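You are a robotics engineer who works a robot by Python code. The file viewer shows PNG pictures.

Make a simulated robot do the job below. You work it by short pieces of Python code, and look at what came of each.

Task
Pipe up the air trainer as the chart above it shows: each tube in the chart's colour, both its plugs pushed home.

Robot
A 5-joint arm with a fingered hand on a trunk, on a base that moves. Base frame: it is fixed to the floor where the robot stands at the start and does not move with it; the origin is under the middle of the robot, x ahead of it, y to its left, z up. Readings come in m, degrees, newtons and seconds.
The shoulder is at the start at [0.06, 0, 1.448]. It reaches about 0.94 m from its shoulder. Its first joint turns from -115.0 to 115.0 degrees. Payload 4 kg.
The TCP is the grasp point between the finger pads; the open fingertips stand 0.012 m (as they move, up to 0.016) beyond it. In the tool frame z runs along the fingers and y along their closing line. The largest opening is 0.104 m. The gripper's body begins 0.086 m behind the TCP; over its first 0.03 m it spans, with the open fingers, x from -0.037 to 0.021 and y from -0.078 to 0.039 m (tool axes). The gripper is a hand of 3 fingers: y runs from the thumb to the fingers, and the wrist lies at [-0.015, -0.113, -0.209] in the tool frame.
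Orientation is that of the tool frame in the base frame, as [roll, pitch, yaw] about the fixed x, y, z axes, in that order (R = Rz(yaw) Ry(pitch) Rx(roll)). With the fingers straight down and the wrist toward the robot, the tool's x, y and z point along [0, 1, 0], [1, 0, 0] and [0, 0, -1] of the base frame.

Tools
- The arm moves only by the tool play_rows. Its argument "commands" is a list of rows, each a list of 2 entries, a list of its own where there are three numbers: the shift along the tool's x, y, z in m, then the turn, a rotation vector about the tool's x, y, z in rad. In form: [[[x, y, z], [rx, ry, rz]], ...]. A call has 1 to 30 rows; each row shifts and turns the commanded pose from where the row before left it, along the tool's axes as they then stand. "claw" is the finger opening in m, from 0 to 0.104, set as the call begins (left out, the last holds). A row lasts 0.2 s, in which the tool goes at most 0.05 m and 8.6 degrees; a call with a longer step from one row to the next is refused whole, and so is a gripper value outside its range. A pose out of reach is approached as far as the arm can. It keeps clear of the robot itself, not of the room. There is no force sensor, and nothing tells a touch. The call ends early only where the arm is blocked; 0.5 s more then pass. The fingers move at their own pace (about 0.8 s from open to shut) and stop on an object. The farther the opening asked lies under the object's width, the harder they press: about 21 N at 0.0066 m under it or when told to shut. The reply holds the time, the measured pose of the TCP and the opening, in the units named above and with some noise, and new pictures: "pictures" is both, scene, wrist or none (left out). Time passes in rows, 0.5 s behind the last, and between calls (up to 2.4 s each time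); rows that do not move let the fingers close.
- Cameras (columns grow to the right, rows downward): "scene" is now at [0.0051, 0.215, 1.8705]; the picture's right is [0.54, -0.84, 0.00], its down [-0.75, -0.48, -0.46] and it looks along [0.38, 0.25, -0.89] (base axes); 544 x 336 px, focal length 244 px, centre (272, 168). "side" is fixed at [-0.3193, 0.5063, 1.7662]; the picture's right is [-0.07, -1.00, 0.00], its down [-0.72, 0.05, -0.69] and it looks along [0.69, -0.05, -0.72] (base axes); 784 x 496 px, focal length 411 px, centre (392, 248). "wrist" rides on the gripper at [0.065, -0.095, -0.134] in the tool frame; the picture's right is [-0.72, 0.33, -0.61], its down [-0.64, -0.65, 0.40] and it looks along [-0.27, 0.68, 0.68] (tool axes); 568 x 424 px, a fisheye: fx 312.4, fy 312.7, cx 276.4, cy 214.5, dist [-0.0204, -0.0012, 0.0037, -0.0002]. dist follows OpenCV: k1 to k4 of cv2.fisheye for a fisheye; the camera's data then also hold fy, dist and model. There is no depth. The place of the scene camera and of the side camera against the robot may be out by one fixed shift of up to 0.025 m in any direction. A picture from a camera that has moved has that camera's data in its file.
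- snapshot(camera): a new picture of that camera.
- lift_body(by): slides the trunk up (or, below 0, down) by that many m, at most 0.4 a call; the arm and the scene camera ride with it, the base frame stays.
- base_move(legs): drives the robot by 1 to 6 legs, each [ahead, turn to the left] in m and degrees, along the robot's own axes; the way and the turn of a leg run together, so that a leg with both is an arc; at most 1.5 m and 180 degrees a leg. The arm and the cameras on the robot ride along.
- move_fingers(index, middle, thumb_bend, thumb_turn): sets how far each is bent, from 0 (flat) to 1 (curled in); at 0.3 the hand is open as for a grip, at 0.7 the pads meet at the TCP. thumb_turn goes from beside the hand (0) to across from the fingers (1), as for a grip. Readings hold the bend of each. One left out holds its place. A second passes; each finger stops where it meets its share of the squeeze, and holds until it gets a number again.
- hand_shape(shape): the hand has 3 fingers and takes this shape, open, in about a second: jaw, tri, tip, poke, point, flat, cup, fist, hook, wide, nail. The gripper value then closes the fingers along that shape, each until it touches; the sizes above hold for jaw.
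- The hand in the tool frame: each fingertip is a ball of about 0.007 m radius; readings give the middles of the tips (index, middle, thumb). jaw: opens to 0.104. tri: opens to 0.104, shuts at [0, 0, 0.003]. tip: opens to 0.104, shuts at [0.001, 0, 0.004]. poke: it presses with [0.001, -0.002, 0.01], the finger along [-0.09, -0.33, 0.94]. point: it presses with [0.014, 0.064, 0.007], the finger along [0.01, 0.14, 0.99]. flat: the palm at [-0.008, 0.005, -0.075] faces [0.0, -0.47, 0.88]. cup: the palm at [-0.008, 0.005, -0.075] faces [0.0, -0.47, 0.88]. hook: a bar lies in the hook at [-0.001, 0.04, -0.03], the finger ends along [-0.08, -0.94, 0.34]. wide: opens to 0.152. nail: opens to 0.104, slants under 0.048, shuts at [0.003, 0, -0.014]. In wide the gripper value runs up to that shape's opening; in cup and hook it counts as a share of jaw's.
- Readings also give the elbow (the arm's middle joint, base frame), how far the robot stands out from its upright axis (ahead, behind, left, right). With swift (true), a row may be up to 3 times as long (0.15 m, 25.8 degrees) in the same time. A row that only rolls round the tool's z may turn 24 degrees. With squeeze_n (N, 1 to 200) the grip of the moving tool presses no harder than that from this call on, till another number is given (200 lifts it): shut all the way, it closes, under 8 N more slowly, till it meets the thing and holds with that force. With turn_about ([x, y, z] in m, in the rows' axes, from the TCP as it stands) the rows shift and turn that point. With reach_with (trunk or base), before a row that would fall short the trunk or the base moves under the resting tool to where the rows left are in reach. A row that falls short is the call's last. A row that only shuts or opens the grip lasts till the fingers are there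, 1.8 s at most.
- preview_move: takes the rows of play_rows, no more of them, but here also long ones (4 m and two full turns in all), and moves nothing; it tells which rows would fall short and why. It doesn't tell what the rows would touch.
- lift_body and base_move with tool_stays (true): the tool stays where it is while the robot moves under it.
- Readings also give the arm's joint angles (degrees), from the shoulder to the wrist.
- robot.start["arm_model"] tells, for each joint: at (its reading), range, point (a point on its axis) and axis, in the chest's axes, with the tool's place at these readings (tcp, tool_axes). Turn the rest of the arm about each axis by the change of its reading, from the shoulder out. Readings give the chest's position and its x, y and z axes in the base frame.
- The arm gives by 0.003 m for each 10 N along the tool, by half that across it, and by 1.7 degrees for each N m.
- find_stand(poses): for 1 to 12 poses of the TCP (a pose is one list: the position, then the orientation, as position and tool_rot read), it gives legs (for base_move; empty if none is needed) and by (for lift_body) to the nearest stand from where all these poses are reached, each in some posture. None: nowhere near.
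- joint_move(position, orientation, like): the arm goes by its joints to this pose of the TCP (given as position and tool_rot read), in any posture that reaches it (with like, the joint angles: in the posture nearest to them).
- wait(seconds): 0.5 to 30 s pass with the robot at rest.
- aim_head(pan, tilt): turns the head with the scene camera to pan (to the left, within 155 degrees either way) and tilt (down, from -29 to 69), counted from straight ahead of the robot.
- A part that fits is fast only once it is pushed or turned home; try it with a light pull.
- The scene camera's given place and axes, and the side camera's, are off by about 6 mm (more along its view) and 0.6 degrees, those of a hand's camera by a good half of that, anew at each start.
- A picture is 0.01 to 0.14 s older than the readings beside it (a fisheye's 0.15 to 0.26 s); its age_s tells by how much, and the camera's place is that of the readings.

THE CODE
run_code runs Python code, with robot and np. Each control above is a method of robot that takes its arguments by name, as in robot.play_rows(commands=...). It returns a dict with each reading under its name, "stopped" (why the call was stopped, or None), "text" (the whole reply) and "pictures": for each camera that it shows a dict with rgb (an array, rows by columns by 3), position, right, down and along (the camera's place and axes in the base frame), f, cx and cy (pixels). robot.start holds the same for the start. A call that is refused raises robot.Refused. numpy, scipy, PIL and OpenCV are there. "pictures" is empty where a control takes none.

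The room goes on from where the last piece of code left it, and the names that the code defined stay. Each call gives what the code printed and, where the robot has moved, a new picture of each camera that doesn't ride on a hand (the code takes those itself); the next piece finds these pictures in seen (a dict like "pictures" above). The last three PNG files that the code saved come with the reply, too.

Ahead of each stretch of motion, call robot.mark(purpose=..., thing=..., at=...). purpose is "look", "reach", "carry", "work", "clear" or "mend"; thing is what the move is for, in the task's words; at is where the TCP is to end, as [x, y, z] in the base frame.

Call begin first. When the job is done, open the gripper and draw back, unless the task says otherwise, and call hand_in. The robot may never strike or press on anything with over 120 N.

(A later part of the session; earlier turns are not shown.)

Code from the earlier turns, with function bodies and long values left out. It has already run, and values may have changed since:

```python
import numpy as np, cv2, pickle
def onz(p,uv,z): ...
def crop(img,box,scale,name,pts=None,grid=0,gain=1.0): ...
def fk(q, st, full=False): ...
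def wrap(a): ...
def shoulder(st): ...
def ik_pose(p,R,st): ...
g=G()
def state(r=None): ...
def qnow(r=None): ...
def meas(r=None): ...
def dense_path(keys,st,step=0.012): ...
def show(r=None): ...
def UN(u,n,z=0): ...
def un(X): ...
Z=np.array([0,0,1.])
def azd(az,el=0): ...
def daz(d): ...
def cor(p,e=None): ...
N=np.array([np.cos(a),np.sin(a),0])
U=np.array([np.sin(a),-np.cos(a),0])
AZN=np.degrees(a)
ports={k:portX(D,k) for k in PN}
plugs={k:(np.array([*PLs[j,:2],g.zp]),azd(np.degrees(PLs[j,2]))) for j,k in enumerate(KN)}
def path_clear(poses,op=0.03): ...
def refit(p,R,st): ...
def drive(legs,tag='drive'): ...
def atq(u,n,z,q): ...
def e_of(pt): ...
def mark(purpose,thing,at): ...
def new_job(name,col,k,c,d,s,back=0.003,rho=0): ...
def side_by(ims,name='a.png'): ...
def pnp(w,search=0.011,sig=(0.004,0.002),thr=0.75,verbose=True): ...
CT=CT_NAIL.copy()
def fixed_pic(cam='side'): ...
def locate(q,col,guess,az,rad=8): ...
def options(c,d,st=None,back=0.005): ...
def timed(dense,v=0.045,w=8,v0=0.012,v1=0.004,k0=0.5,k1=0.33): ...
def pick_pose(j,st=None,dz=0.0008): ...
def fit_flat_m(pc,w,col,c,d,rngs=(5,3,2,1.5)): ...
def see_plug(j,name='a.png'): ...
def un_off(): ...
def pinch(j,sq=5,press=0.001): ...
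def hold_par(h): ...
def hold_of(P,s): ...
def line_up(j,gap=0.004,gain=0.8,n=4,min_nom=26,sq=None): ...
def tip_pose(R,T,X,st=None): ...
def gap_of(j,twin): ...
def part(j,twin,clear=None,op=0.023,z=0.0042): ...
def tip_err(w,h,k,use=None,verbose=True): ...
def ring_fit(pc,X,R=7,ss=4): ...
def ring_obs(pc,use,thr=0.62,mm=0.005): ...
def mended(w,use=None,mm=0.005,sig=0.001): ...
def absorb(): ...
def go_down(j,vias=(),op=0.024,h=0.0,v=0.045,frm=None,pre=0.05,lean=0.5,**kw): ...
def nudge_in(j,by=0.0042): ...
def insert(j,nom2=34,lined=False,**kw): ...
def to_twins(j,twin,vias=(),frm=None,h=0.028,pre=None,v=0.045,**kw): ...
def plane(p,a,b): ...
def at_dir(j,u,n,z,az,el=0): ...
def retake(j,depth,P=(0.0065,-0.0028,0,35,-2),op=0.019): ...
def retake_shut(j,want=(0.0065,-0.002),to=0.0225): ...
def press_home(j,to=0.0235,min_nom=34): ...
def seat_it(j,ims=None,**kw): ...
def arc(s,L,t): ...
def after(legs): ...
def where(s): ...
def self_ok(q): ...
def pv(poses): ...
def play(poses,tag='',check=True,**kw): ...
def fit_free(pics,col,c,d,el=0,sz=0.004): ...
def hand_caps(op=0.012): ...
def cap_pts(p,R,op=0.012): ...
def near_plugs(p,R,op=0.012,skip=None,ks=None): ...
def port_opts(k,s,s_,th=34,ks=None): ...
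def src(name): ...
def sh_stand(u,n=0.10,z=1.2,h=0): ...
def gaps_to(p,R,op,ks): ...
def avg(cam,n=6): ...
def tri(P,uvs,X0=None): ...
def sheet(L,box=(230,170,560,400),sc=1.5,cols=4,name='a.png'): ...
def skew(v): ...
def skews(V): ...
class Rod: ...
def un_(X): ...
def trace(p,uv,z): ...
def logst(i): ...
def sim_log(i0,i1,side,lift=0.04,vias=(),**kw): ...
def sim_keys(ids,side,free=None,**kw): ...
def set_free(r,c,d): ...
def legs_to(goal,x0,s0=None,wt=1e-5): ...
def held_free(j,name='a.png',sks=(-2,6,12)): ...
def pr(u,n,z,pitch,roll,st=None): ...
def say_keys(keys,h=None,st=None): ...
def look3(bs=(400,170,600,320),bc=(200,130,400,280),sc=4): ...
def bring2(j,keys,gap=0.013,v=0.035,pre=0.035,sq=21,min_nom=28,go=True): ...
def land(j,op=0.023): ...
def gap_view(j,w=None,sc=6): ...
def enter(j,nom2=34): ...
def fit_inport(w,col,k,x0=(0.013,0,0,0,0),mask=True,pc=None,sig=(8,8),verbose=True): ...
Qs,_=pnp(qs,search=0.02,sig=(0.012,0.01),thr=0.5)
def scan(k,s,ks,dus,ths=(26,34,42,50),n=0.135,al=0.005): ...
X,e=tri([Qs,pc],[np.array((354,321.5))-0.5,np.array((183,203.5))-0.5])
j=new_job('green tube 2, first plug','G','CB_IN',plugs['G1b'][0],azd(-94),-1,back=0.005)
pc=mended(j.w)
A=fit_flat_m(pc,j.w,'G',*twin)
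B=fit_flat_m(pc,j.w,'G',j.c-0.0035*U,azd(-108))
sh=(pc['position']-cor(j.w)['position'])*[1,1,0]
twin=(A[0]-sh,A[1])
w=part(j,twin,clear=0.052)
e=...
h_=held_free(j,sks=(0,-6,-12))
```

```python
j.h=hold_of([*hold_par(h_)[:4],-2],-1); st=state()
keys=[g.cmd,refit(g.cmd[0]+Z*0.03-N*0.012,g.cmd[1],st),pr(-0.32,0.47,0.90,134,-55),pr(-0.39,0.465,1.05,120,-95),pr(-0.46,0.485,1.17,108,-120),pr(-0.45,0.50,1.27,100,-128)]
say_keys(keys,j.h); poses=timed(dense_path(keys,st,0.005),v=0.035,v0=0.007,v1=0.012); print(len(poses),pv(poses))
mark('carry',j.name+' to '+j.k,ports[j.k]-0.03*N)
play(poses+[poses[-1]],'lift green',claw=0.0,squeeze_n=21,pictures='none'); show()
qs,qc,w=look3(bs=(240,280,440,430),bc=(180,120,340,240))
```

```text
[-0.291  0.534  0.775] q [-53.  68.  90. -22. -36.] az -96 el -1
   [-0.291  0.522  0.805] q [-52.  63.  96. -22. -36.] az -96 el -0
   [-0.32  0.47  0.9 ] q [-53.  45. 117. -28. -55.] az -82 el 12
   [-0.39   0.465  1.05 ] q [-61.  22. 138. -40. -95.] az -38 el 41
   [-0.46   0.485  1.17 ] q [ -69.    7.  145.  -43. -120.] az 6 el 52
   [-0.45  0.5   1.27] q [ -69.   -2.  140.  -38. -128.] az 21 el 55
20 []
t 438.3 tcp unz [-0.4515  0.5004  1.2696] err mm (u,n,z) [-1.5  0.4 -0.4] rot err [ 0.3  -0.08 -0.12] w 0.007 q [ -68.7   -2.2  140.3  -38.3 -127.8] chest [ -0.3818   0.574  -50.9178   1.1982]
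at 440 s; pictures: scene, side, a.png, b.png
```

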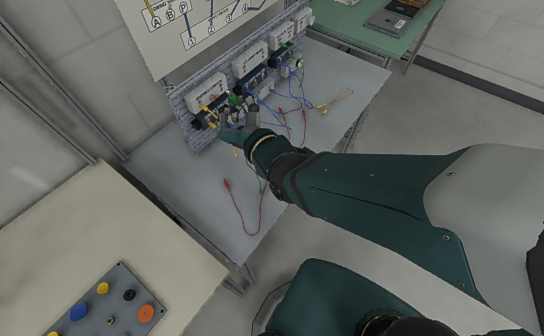

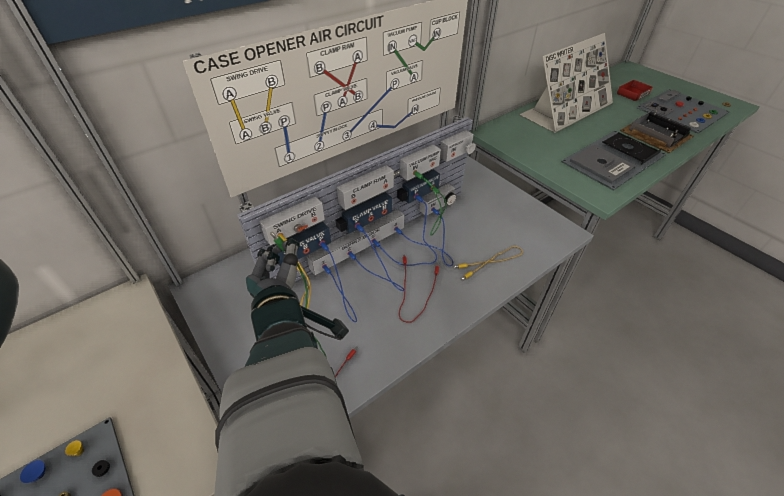

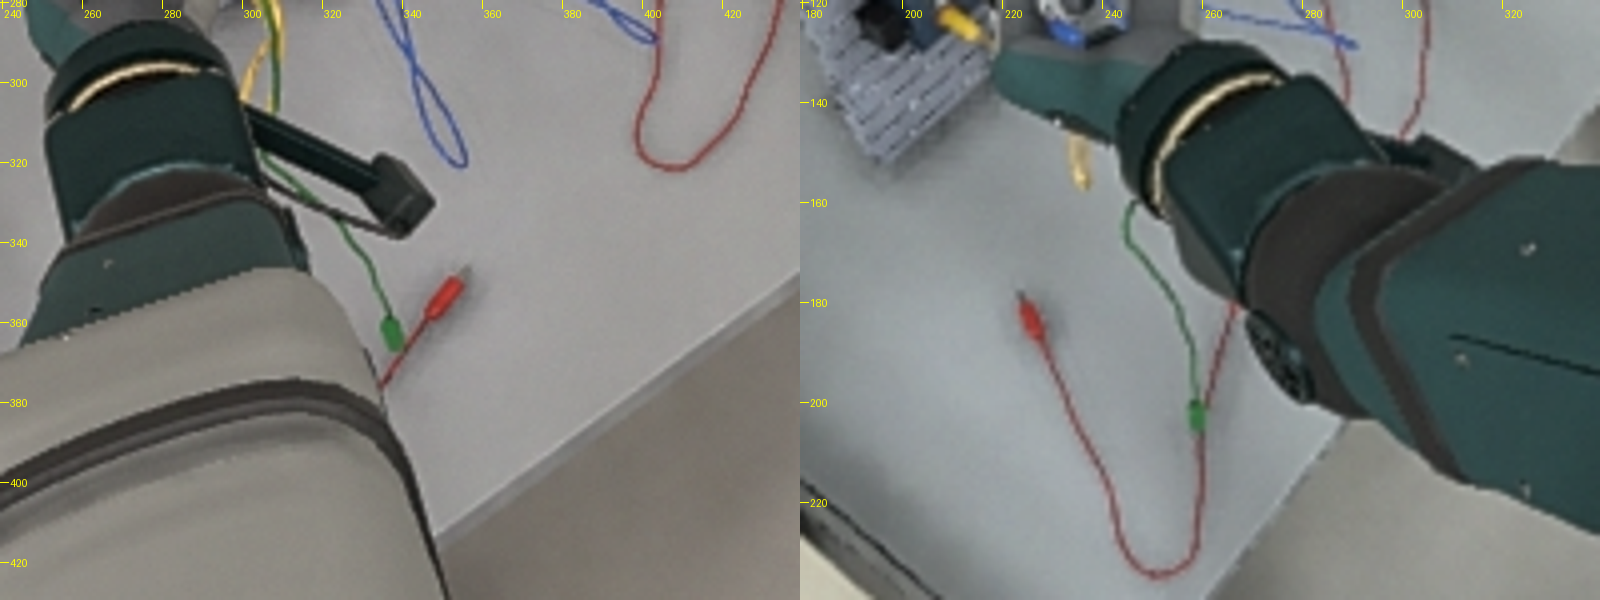

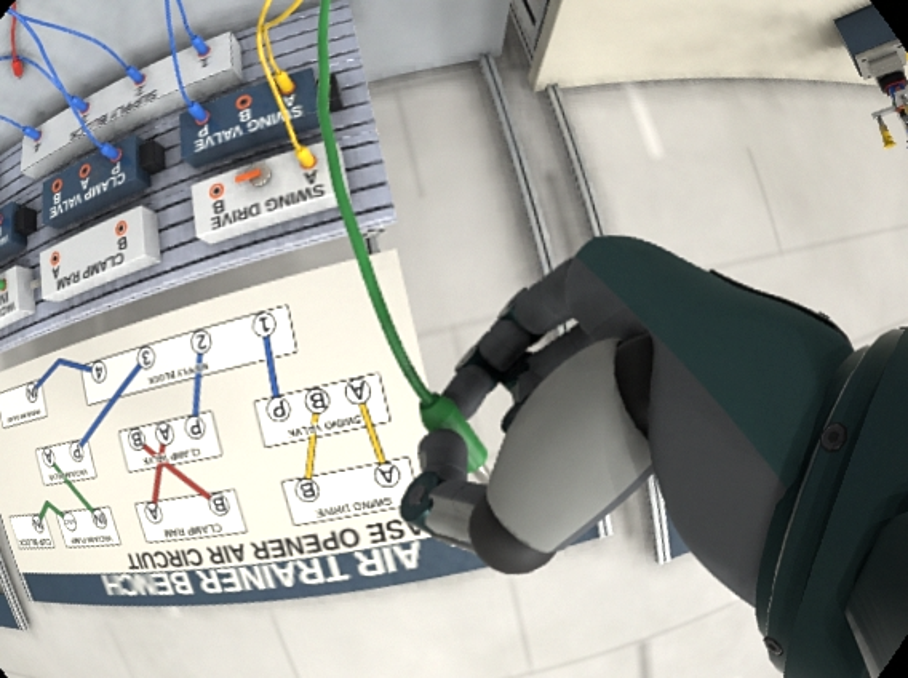

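```python
Qs,_=pnp(qs,search=0.02,sig=(0.012,0.01),thr=0.5); Qc,_=pnp(qc,search=0.02,sig=(0.012,0.01),thr=0.5)
X,e=tri([Qs,Qc],[np.array((337.3,363))-0.5,np.array((259,202.5))-0.5]); print('hanging plug',un(X),e)
plugs['R1b']=locate(Qs,'R',(350.5,353.5),-70,rad=5); plugs['R1a']=locate(Qc,'R',(225.5,183.5),-25,rad=4)
h_=held_free(j,sks=(0,-4))
def hand_way(legs,q):
    s=state(); P=[]
    for L,t in legs:
        for f_ in (.25,.5,.75,1): z=arc(s,L*f_,t*f_); P.append('(%.2f %.2f | %.2f %.2f %.0f)'%(*un(fk(q,z)[0])[:2],*un(np.array([z[0],z[1],0]))[:2],wrap(z[2]-AZN)))
        s=z
    print(' '.join(P))
qd=np.array(qnow()); qd[0]=-36
legs=legs_to(sh_stand(0.20,0.135,h=-63),[[0.35,12],[0.35,-25],[0.15,35]]); hand_way(legs,qd)
```

```text
side 289 8 ports; shift unz mm [ 2.2 -2.2  0.9] turn deg [-0.04  0.    0.06] res 0.04
hanging plug [-0.3799  0.5553  0.6419] 10.600641406816635
   R [-0.3537  0.4965  0.7868] az -70.5 rms 0.22 n 32
   R [-0.4775  0.6251  0.7868] az -28.0 rms 0.50 n 21
held: along 6.3 up -2.6 y 0.1 tilt 17.5 skew -2.2 n 65 rms 0.16 w 0.0070
[[0.295, -5.1], [0.294, 6.3], [0.261, 20.4]] base [0.147 0.108] heading -63 shoulder [0.201 0.135]
   [(-0.62, 0.01, -86.0), (-0.54, 0.01, -87.0), (-0.47, 0.02, -89.0), (-0.39, 0.02, -90.0), (-0.32, 0.02, -88.0), (-0.25, 0.02, -87.0), (-0.17, 0.03, -85.0), (-0.1, 0.03, -84.0), (-0.04, 0.04, -78.0), (0.03, 0.06, -73.0), (0.09, 0.08, -68.0), (0.15, 0.11, -63.0)]
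(-0.13 0.32 | -0.62 0.01 -86) (-0.05 0.31 | -0.54 0.01 -87) (0.03 0.30 | -0.47 0.02 -89) (0.11 0.29 | -0.39 0.02 -90) (0.17 0.31 | -0.32 0.02 -88) (0.24 0.33 | -0.25 0.02 -87) (0.30 0.35 | -0.17 0.03 -85) (0.37 0.37 | -0.10 0.03 -84) (0.40 0.42 | -0.04 0.04 -78) (0.43 0.47 | 0.03 0.06 -73) (0.45 0.53 | 0.09 0.08 -68) (0.47 0.58 | 0.15 0.11 -63)
at 443 s; pictures: a.png
```

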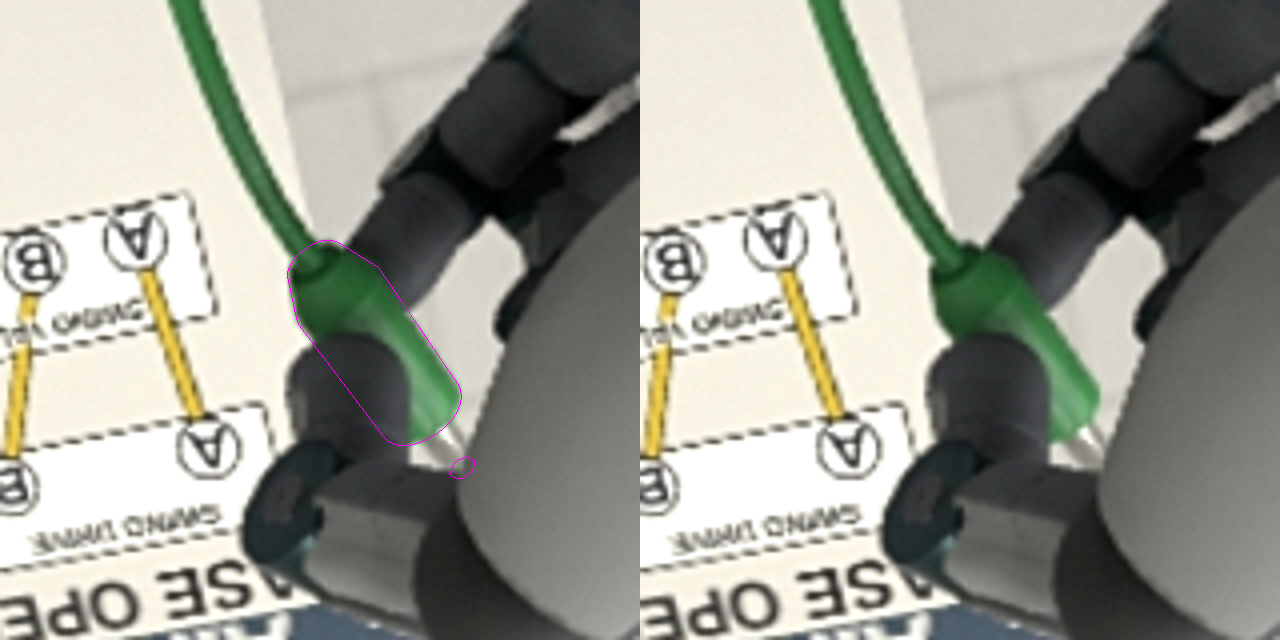

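```python
j.h=h_; st=state(); S_=un(shoulder(st)); a_=np.radians(43)
goal=pr(S_[0]+0.565*np.sin(a_),S_[1]+0.565*np.cos(a_),1.30,86,-142); say_keys([goal],j.h); print('eZ',(goal[1]@e_of(j.h[1]))[2]); qd=ik_pose(*goal,st)[0]
legs=legs_to(sh_stand(0.17,0.13,h=-66),[[0.45,-3],[0.35,20]]); hand_way(legs,qd)
poses=timed(dense_path([g.cmd,goal],st,0.005),v=0.03,v0=0.008,v1=0.008); print(len(poses),pv(poses))
```

```text
[-0.244  0.421  1.3  ] q [ -45.    9.  135.  -57. -142.] az 36 el 50
eZ -0.32019067976624255
[[0.425, -4.7], [0.391, 23.3]] base [0.114 0.106] heading -66 shoulder [0.169 0.13 ]
   [(-0.58, 0.01, -86.0), (-0.48, 0.02, -87.0), (-0.37, 0.02, -88.0), (-0.27, 0.02, -89.0), (-0.17, 0.03, -84.0), (-0.07, 0.05, -78.0), (0.02, 0.07, -72.0), (0.11, 0.11, -66.0)]
(-0.13 0.42 | -0.58 0.01 -86) (-0.02 0.42 | -0.48 0.02 -87) (0.10 0.41 | -0.37 0.02 -88) (0.21 0.40 | -0.27 0.02 -89) (0.27 0.46 | -0.17 0.03 -84) (0.32 0.52 | -0.07 0.05 -78) (0.36 0.58 | 0.02 0.07 -72) (0.40 0.64 | 0.11 0.11 -66)
11 []
at 447 s; pictures: scene, side
```

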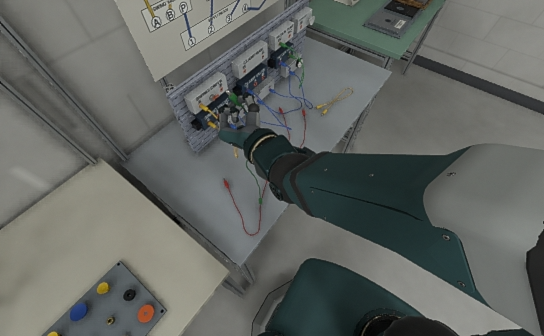

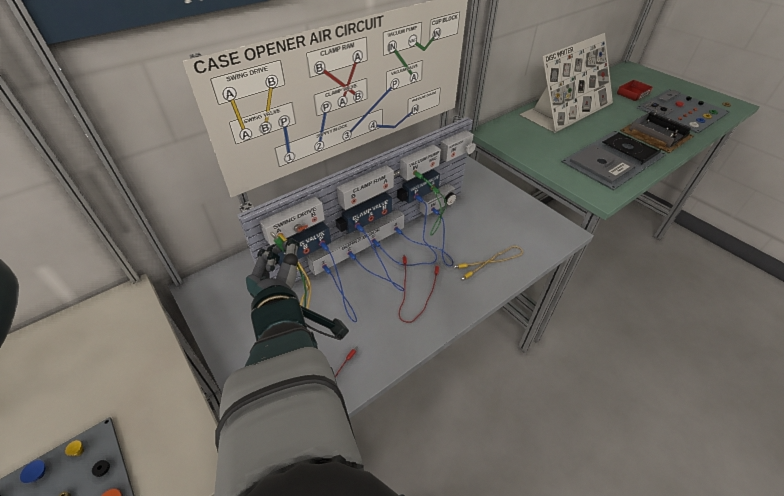

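```python
legs=legs_to(sh_stand(0.20,0.13,h=-66),[[0.45,-3],[0.35,20]])
play(poses,'carry green',pictures='none'); r=drive(legs); show()
qs,qc,w=look3(bs=(420,130,620,280),bc=(180,60,380,210)); pc=mended(w,mm=0.014,sig=0.006); print(pc['seen'],np.round(1e3*un(pc['shift']),1))
```

```text
[[0.44, -5.3], [0.406, 23.8]] base [0.144 0.105] heading -66 shoulder [0.199 0.129]
   [(-0.58, 0.01, -86.0), (-0.47, 0.02, -87.0), (-0.36, 0.02, -89.0), (-0.25, 0.02, -90.0), (-0.15, 0.03, -84.0), (-0.05, 0.04, -78.0), (0.05, 0.07, -72.0), (0.14, 0.11, -66.0)]
base [0.1228 0.1073] -64.53867625768368 shoulder [0.177  0.1331 1.1998] tcp [0.3965 0.6541 1.299 ]
t 457.9 tcp unz [0.3958 0.6526 1.2986] err mm (u,n,z) [-0.7 -1.5 -0.4] rot err [-0.06 -0.07 -0.01] w 0.0069 q [ -45.1    9.1  134.8  -58.1 -141.9] chest [  0.1575  -0.0424 -30.7427   1.1998]
['VP_VAC 0.98', 'res 0.0'] [-0.  -0.1  0.8]
at 462 s; pictures: scene, side, a.png, b.png
```

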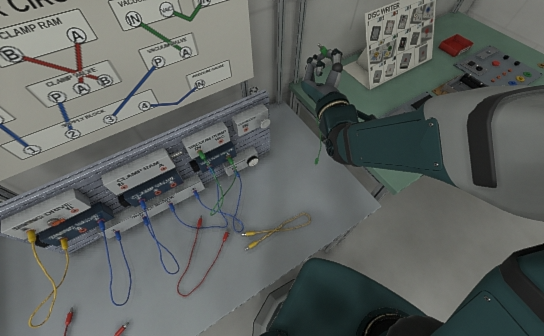

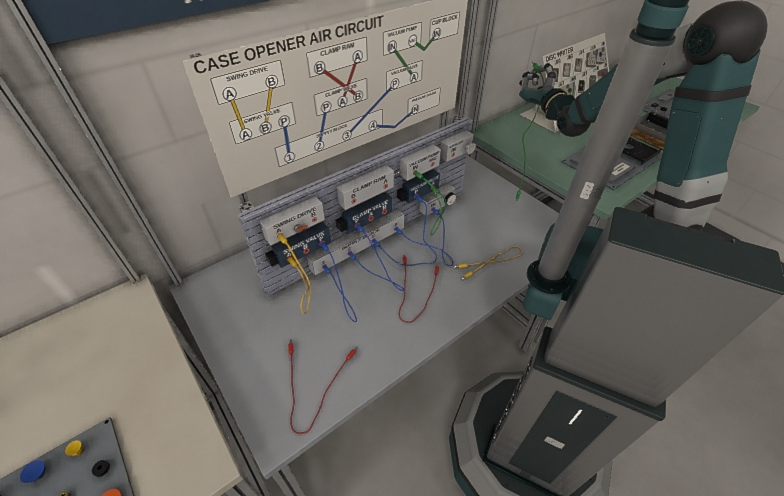

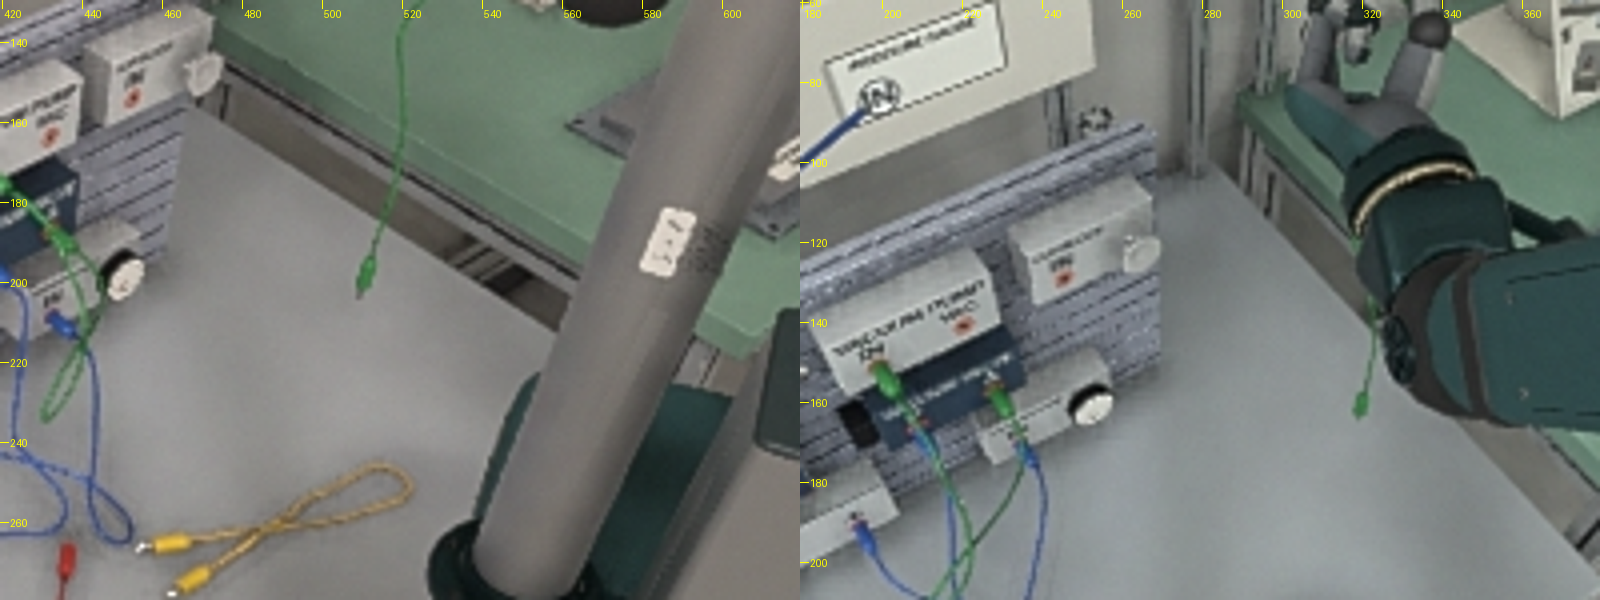

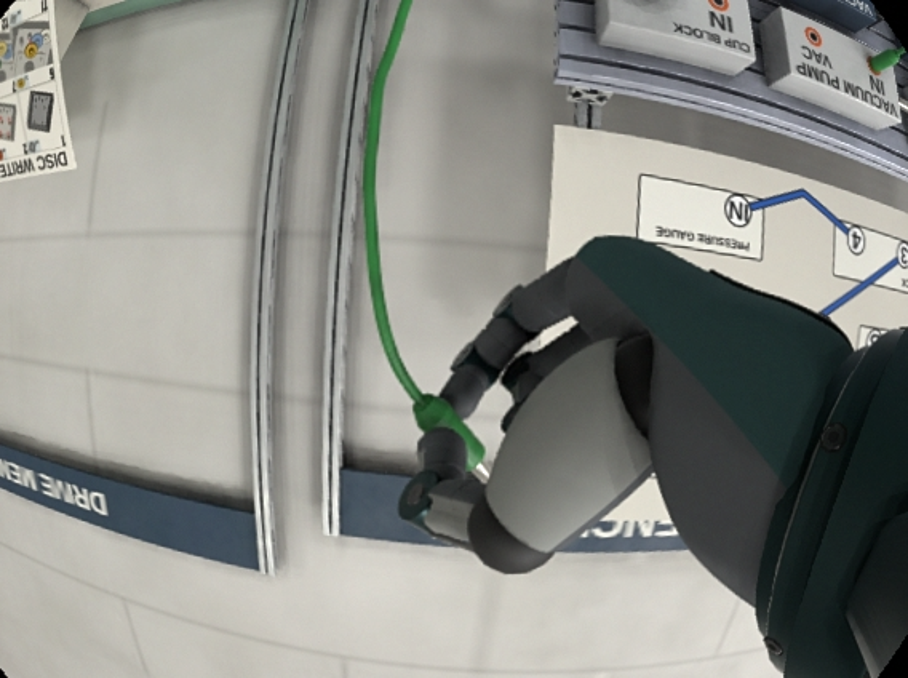

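```python
j.h=held_free(j,sks=(0,-3)); st=state()
K=[pr(0.47,0.655,1.275,95,-128),pr(0.43,0.665,1.20,108,-116),pr(0.31,0.66,1.10,130,-110)]
g.off=np.array([-0.0004,0,-0.0008]); poses=bring2(j,K,go=False,min_nom=26,pre=0.03,v=0.03)
w=bring2(j,K,min_nom=26,pre=0.03,v=0.03)
```

```text
held: along 5.6 up -4.8 y -0.0 tilt 12.0 skew 0.6 n 77 rms 0.22 w 0.0069
20 min clearance table 0.221 panel 0.030
   [0.397 0.654 1.299] q [ -45.    9.  135.  -58. -142.] az 61 el 45
   [0.47  0.655 1.275] q [ -39.   11.  128.  -44. -128.] az 39 el 55
   [0.43  0.665 1.2  ] q [ -43.   13.  128.  -33. -116.] az 14 el 56
   [0.31 0.66 1.1 ] q [ -54.   15.  129.  -14. -110.] az 7 el 39
   [0.237 0.695 1.016] q [ -62.   32.  104.   23. -108.] az 9 el 11
   [0.237 0.725 1.016] q [ -62.   36.   97.   26. -108.] az 9 el 11
[]
20 min clearance table 0.221 panel 0.030
t 470.5 tcp unz [0.2368 0.7252 1.0159] err mm (u,n,z) [ 0.2  0.2 -0.3] rot err [ 0.03 -0.21 -0.01] w 0.0058 q [ -62.4   35.5   97.8   25.5 -108. ] chest [  0.1579  -0.0423 -30.6837   1.1998]
held: along 5.6 up -6.4 y 0.2 tilt 6.2 skew 0.4 n 79 rms 0.21 w 0.0058
   pic 298 tip-port mm [ -1.6 -12.8   1.8] cmd [ -1.6 -12.9   0.4] az 13.0 el 15.2 ['CR_B 0.97', 'CR_A 0.98', 'CV_A 0.95', 'CV_B 0.70', 'res 0.5'] true-read [ 0.2 -0.7  0.1]
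at 471 s; pictures: scene, side, a.png
```

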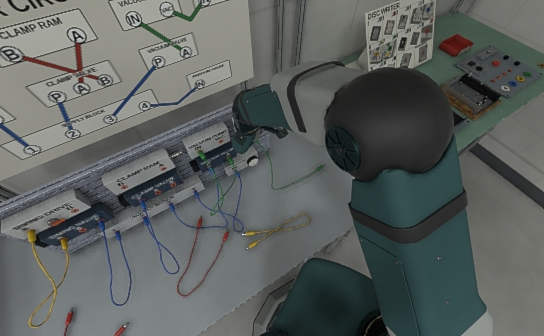

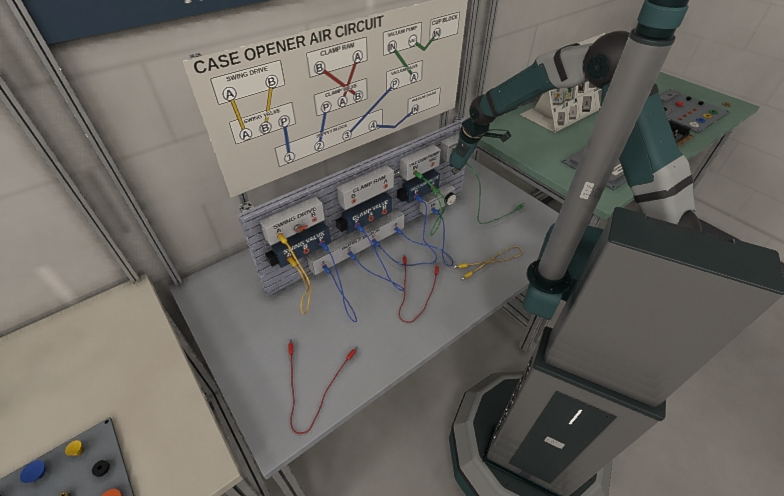

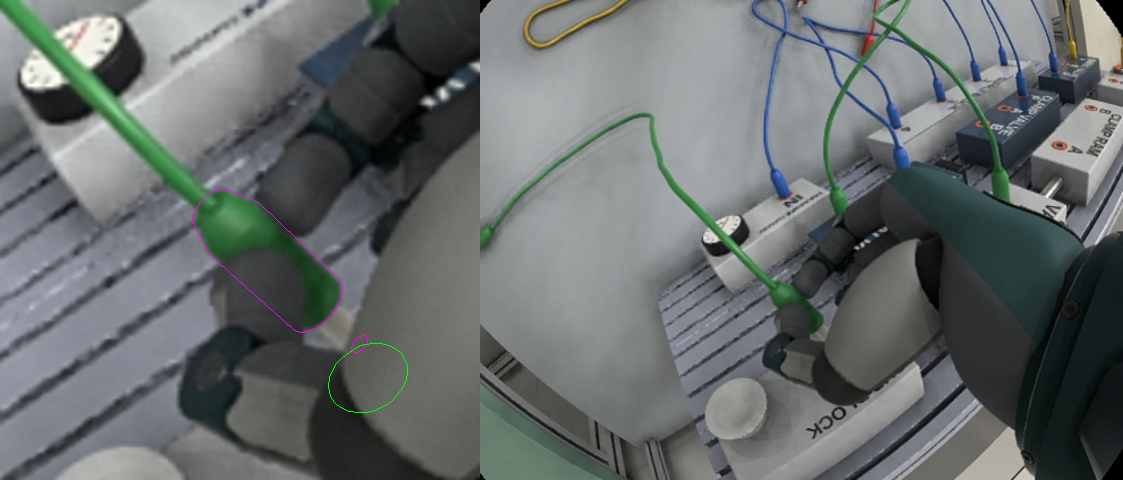

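```python
line_up(j,min_nom=18,sq=9,n=5); j.im.resize((720,720)).save('a.png'); show()
```

```text
min clearance table 0.222 panel 0.014
held: along 0.1 up -8.4 y 0.1 tilt -43.9 skew -4.0 n 80 rms 0.23 w 0.0062
   pic 299 tip-port mm [ -8.9 -17.1  16.3] cmd [-10.2 -16.6  14.9] az 46.8 el 47.0 ['CR_B 0.98', 'CR_A 0.98', 'CV_A 0.95', 'CV_B 0.79', 'res 0.1'] true-read [-0.1 -0.5  0.2]
t 472.7 tcp unz [0.2374 0.7316 1.0173] err mm (u,n,z) [ 1.6 -0.2  0.2] rot err [ 0.07 -0.23  0.07] w 0.0062 q [ -62.4   39.5   88.9   36.8 -103. ] chest [  0.1582  -0.0413 -30.6837   1.1985]
at 473 s; pictures: scene, side, a.png
```

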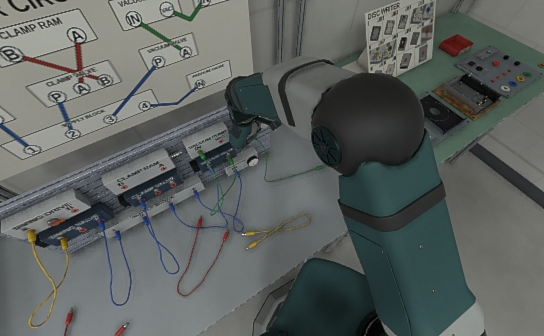

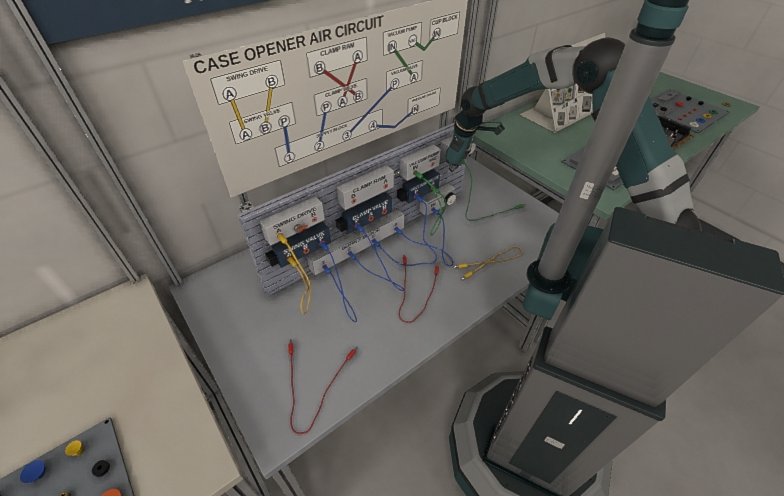

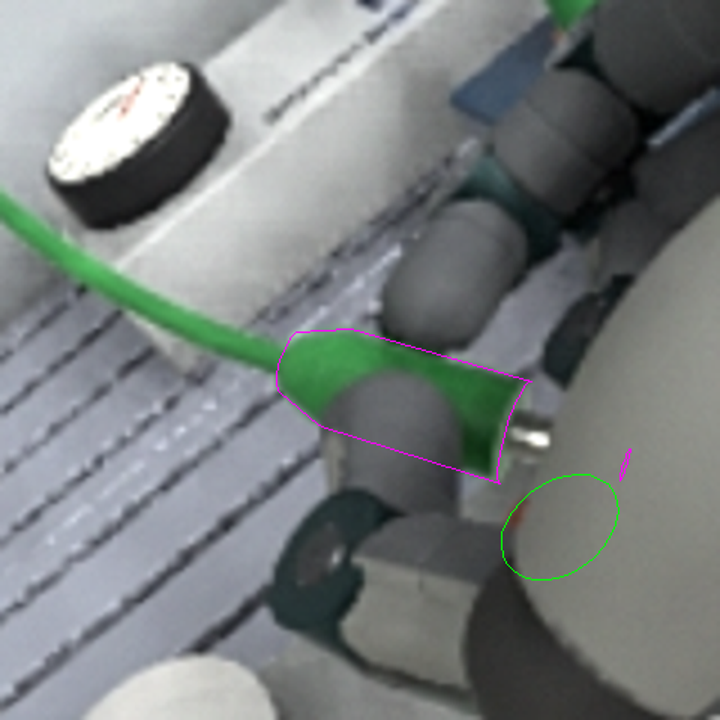

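```python
st=state(); Qs=fixed_pic(); A=locate(Qs,'G',(519,207),-85,rad=6); plugs['G1a']=A
jj=new_job(j.name,'G','CB_IN',UN(0.405,un(A[0])[1]+0.078,g.zp),azd(-76),-1,back=0.005); p,R,q=pick_pose(jj); print(jj.th,np.round(q))
q0=ik_pose(*g.cmd,st)[0]; n_=un(p)[1]
keys=[g.cmd,refit(g.cmd[0]-0.03*N,g.cmd[1],st),atq(0.28,0.67,0.94,q0+0.5*(q-q0)),atq(0.345,n_-0.012,0.83,q),refit(p+Z*0.012-0.012*jj.d,R,st),refit(p+Z*0.001,R,st)]
say_keys(keys); poses=timed(dense_path(keys,st,0.005),v=0.035,v0=0.01,v1=0.004); print(len(poses),path_clear(poses,0.012),pv(poses))
```

```text
side 300 7 ports; shift unz mm [ 2.5 -2.6  0.9] turn deg [-0.02  0.03  0.06] res 0.04
   G [0.4625 0.6229 0.7868] az -102.4 rms 0.43 n 23
31.736867649987143 [-44.  68.  96. -31. -46.]
   [0.236 0.732 1.017] q [ -62.   40.   89.   37. -103.]
   [0.236 0.702 1.017] q [ -62.   35.   96.   34. -103.]
   [0.28 0.67 0.94] q [-57.  38. 113.  -1. -74.]
   [0.345 0.69  0.83 ] q [-49.  57. 108. -33. -46.]
   [0.398 0.699 0.788] q [-44.  66.  99. -31. -45.]
   [0.409 0.702 0.777] q [-44.  68.  96. -31. -46.]
18 min clearance table 0.006 panel 0.022 []
at 473 s; pictures: scene, side
```

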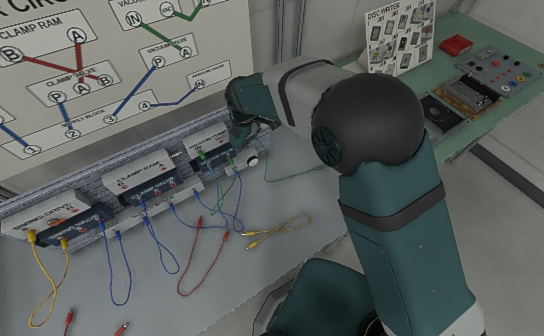

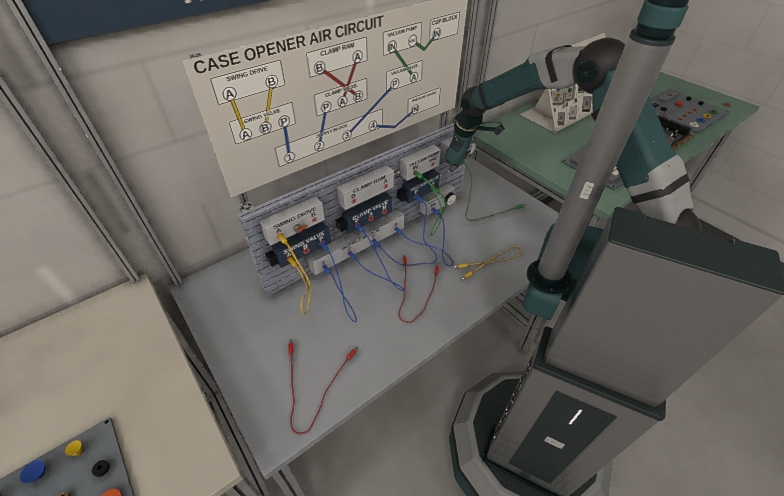

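```python
mark('mend','lay '+j.name+' down for a fresh grip',p)
play(poses+[poses[-1]],'lay green',pictures='none'); show(); j=jj; j.h=hold_of([0.003,-0.004,0,20,0],-1); h_=held_free(j,sks=(0,))
crop(j.w['rgb'],(0,0,568,424),1.6,None,gain=1.3).save('b.png')
```

```text
t 477.1 tcp unz [0.4117 0.7017 0.7782] err mm (u,n,z) [ 2.5 -0.3  0.8] rot err [-0.17  0.08 -0.01] w 0.0001 q [-43.5  67.7  95.7 -30.5 -45.9] chest [  0.158   -0.0412 -30.6837   1.1986]
held: along -1.2 up -0.4 y 0.1 tilt 20.0 skew -0.0 n 0 rms 1.00 w 0.0001
at 477 s; pictures: scene, side, a.png, b.png
```

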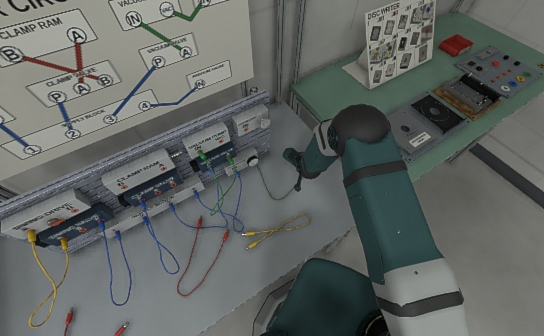

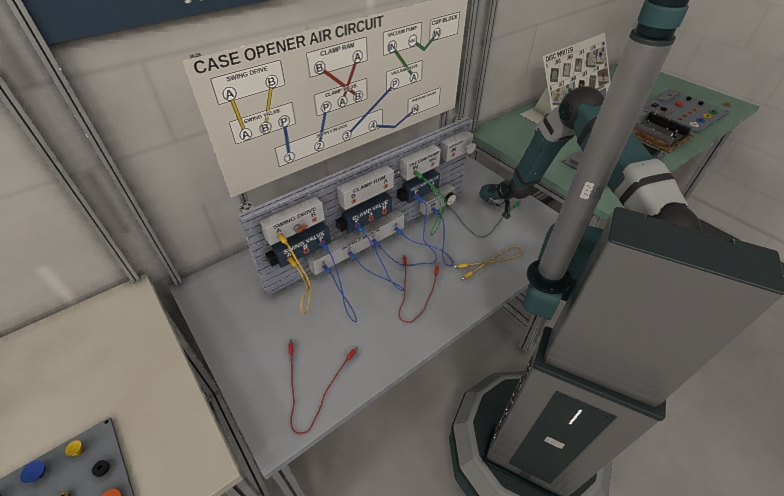

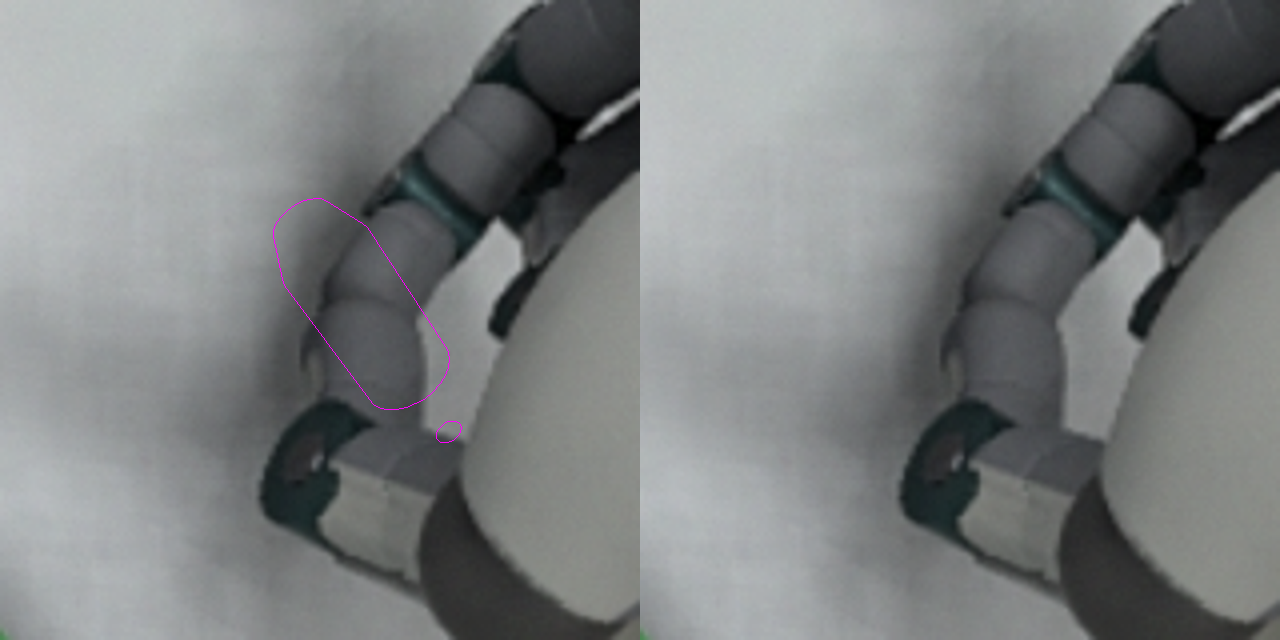

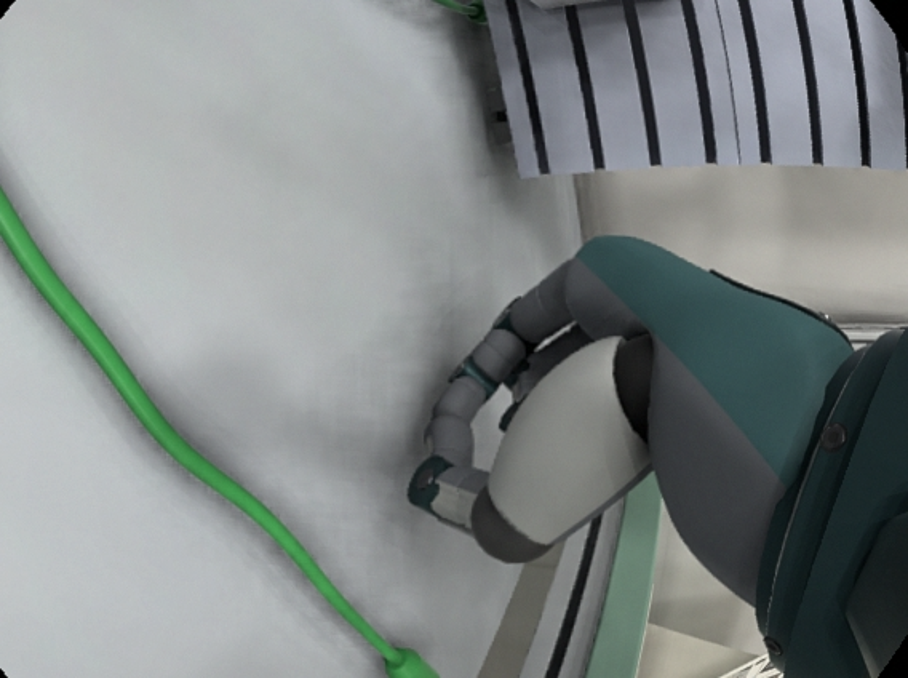

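```python
qs=avg('side',4); qc=avg('scene',4); Qs,_=pnp(qs,search=0.02,sig=(0.012,0.01),thr=0.5,verbose=False); Qc,_=pnp(qc,search=0.02,sig=(0.012,0.01),thr=0.45)
side_by([crop(qs['rgb'],(420,170,540,260),7,None,gain=1.4,grid=10),crop(qc['rgb'],(220,130,340,220),7,None,gain=1.4,grid=10)])
w=j.w; pc=mended(w); print([np.round(un(onz(pc,np.array(uv)/1.6,g.zp)),3) for uv in ((476,12),(435,0),(400,662),(380,642),(300,560),(0,200))])
```

```text
scene 306 8 ports; shift unz mm [ 4.8 -9.4  0.5] turn deg [ 0.01 -0.03  0.04] res 0.06
[array([0.253, 0.813, 0.787]), array([0.255, 0.764, 0.787]), array([0.454, 0.635, 0.787]), array([0.436, 0.632, 0.787]), array([0.386, 0.623, 0.787]), array([0.298, 0.598, 0.787])]
at 477 s; pictures: a.png
```

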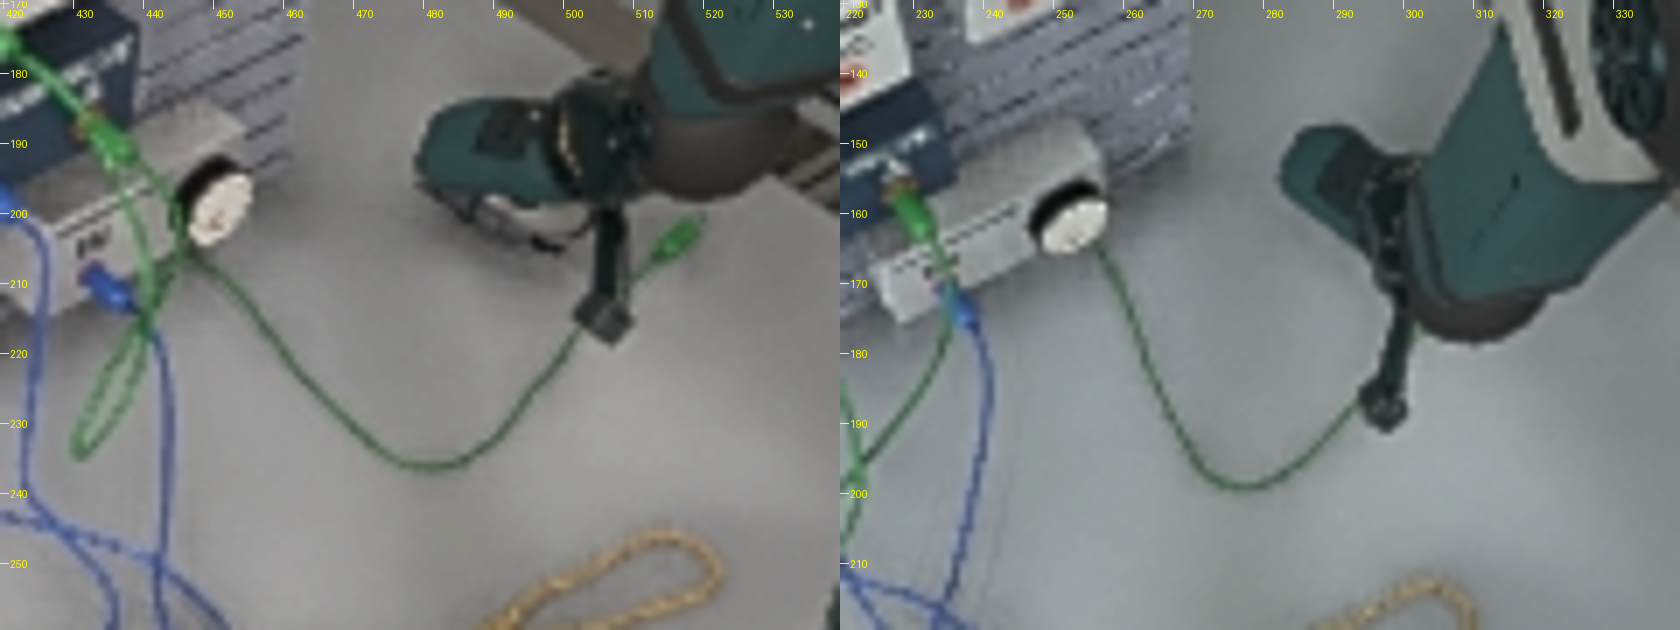

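```python
A=locate(Qs,'G',(516,204),-85,rad=5); plugs['G1a']=A; options(*A)
j=new_job('green tube 2, first plug','G','CB_IN',A[0],azd(max(daz(A[1]),-80)),-1,back=0.005); options(j.c,j.d)
st=state(); p,R,q=pick_pose(j); keys=[g.cmd,refit(g.cmd[0]+Z*0.03,g.cmd[1],st),refit(p+Z*0.04,R,st),refit(p+Z*0.03,R,st)]
poses=timed(dense_path(keys,st,0.004),v=0.03,v0=0.012,v1=0.008); mark('mend','take the other plug of green tube 2',p)
play(poses+[poses[-1]]*2,'to '+j.name,claw=0.023,squeeze_n=5,pictures='none'); dj=j.d; j.d=A[1]; w=see_plug(j); j.d=dj
```

```text
G [0.4662 0.6372 0.7868] az -81.7 rms 0.44 n 20
  s -1 tilt 34.7 [-36.  66. 103. -38. -49.] [ 0.005  3.     0.113 12.   ]
  s -1 tilt 37.0 [-36.  67. 103. -41. -51.] [ 0.005  3.     0.113 12.   ]
pic 310 off cmd mm [ 0.7 -1.  -1.2] deg [-0.06 -0.17  0.11]
ports ['res 0.0'] true-read mm [-0.  -0.7  0.1]
plug [0.4664 0.6357 0.7868] az -78.6 n 121 rms 0.34 moved [ 0.2 -1.5  0. ]
in tool: along 4.6 up -29.7 y 0.4 tilt 37.1 skew 1.3
at 479 s; pictures: scene, side, a.png
```

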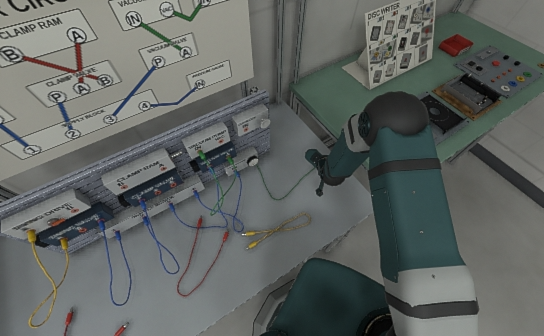

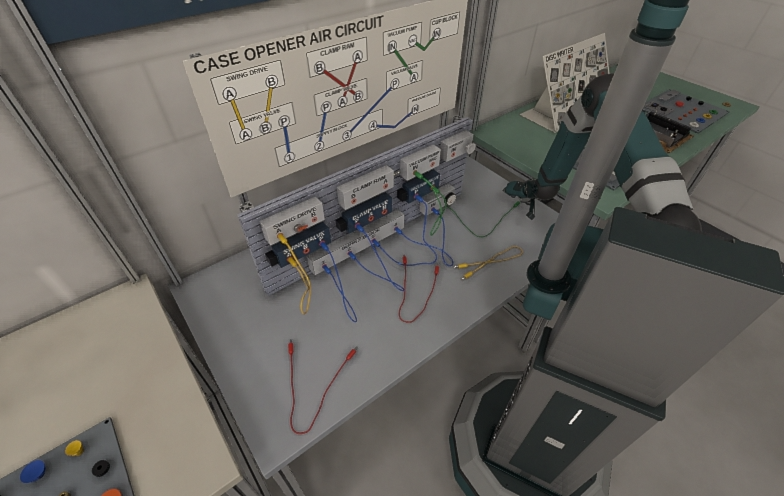

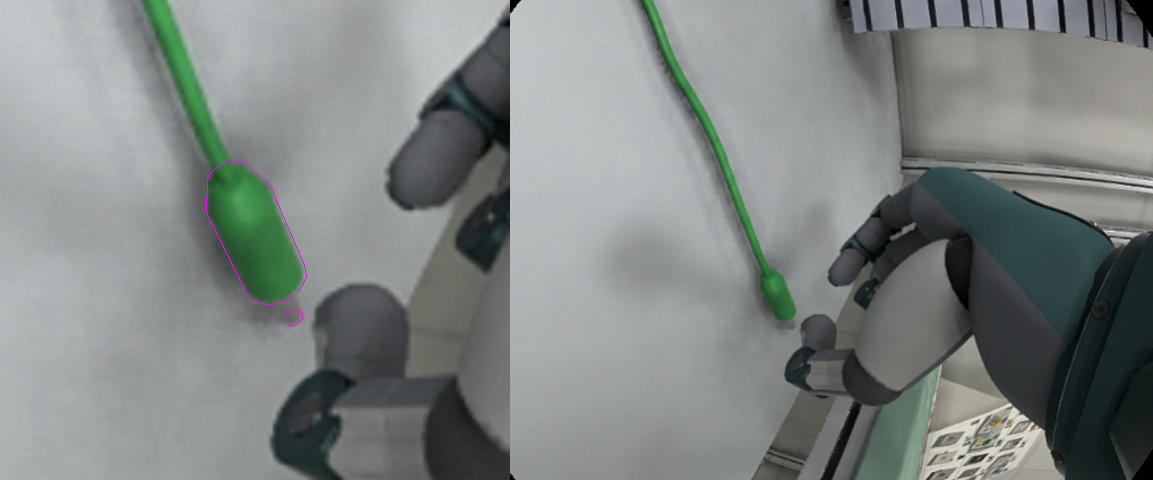

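```python
j.c=j.fit[0]+0.0005*N; j.d=azd(-79); j.back=0.0065; w=land(j)
code='''
def pinch2(j,sq=5,down=0.001):
    play([refit(g.cmd[0]-Z*down,g.cmd[1],state())],'close '+j.name,claw=0.0,squeeze_n=sq,pictures='none')
    if g.last['grip_width']>0.0175: play([g.cmd],'close '+j.name,pictures='none')
    ct,dt=j.rel; j.h=hold_of([np.clip((ct-CT)@dt,0,0.009)-0.001,-0.0035,0,j.th-3,0],j.s); print('closed to',g.last['grip_width'],'over cmd %.1f mm'%(1e3*(meas()[0]-g.cmd[0])[2]))
'''
open('lib57.py','w').write(code); exec(code)
ct,dt=j.rel
if abs(ct[1])<0.004 and (ct-CT)@e_of(dt)>-0.0045: pinch2(j)
st=state(); K=[refit(g.cmd[0]+Z*0.04,g.cmd[1],st),pr(0.50,0.53,0.87,133,-62),pr(0.515,0.455,0.93,128,-75),pr(0.51,0.55,1.13,112,-105),pr(0.49,0.68,1.27,100,-122),pr(0.47,0.70,1.265,100,-122),pr(0.36,0.645,1.14,122,-116),pr(0.26,0.64,1.05,142,-112)]
hh=j.h; j.h=hold_of([0.005,-0.0045,0,27,0],-1); poses=bring2(j,K,go=False,min_nom=26,pre=0.03,v=0.042); j.h=hh
```

```text
tilt 38.3 [-36.  67. 104. -42. -53.]
pic 311 off cmd mm [-0.3  0.2  0.5] deg [ 0.05  0.06 -0.03]
ports ['res 0.0'] true-read mm [-0.  -0.7  0.1]
plug [0.4656 0.6364 0.7868] az -79.5 n 81 rms 0.28 moved [-0.8  0.1  0. ]
in tool: along 6.1 up -1.4 y 0.7 tilt 38.3 skew -0.4
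closed to 0.0156 over cmd 2.0 mm
32 min clearance table 0.016 panel 0.030
   [0.47  0.637 0.777] q [-36.  67. 104. -42. -53.] az -79 el 11
   [0.47  0.637 0.817] q [-36.  61. 108. -40. -53.] az -79 el 11
   [0.5  0.53 0.87] q [-28.  48. 125. -40. -62.] az -79 el 14
   [0.515 0.455 0.93 ] q [-22.  38. 139. -49. -75.] az -75 el 24
   [0.51 0.55 1.13] q [ -30.   14.  138.  -40. -105.] az -37 el 47
   [0.49 0.68 1.27] q [ -38.   13.  120.  -33. -122.] az -1 el 55
   [0.47  0.7   1.265] q [ -40.   15.  119.  -34. -122.] az 1 el 55
   [0.36  0.645 1.14 ] q [ -49.   11.  133.  -21. -116.] az -5 el 36
   [0.26 0.64 1.05] q [ -59.   18.  128.   -4. -112.] az -0 el 17
   [0.232 0.696 1.022] q [ -63.   31.  105.   23. -109.] az 0 el -0
   [0.232 0.726 1.022] q [ -63.   35.   98.   26. -109.] az 0 el -0
["29: would fall short: row 1 (row 1: the arm can't take that pose from this posture; short by 0.265 m and 65.0 degrees; another posture of the arm reaches the last pose; with reach_with the robot looks for"]
at 481 s; pictures: scene, side, a.png
```

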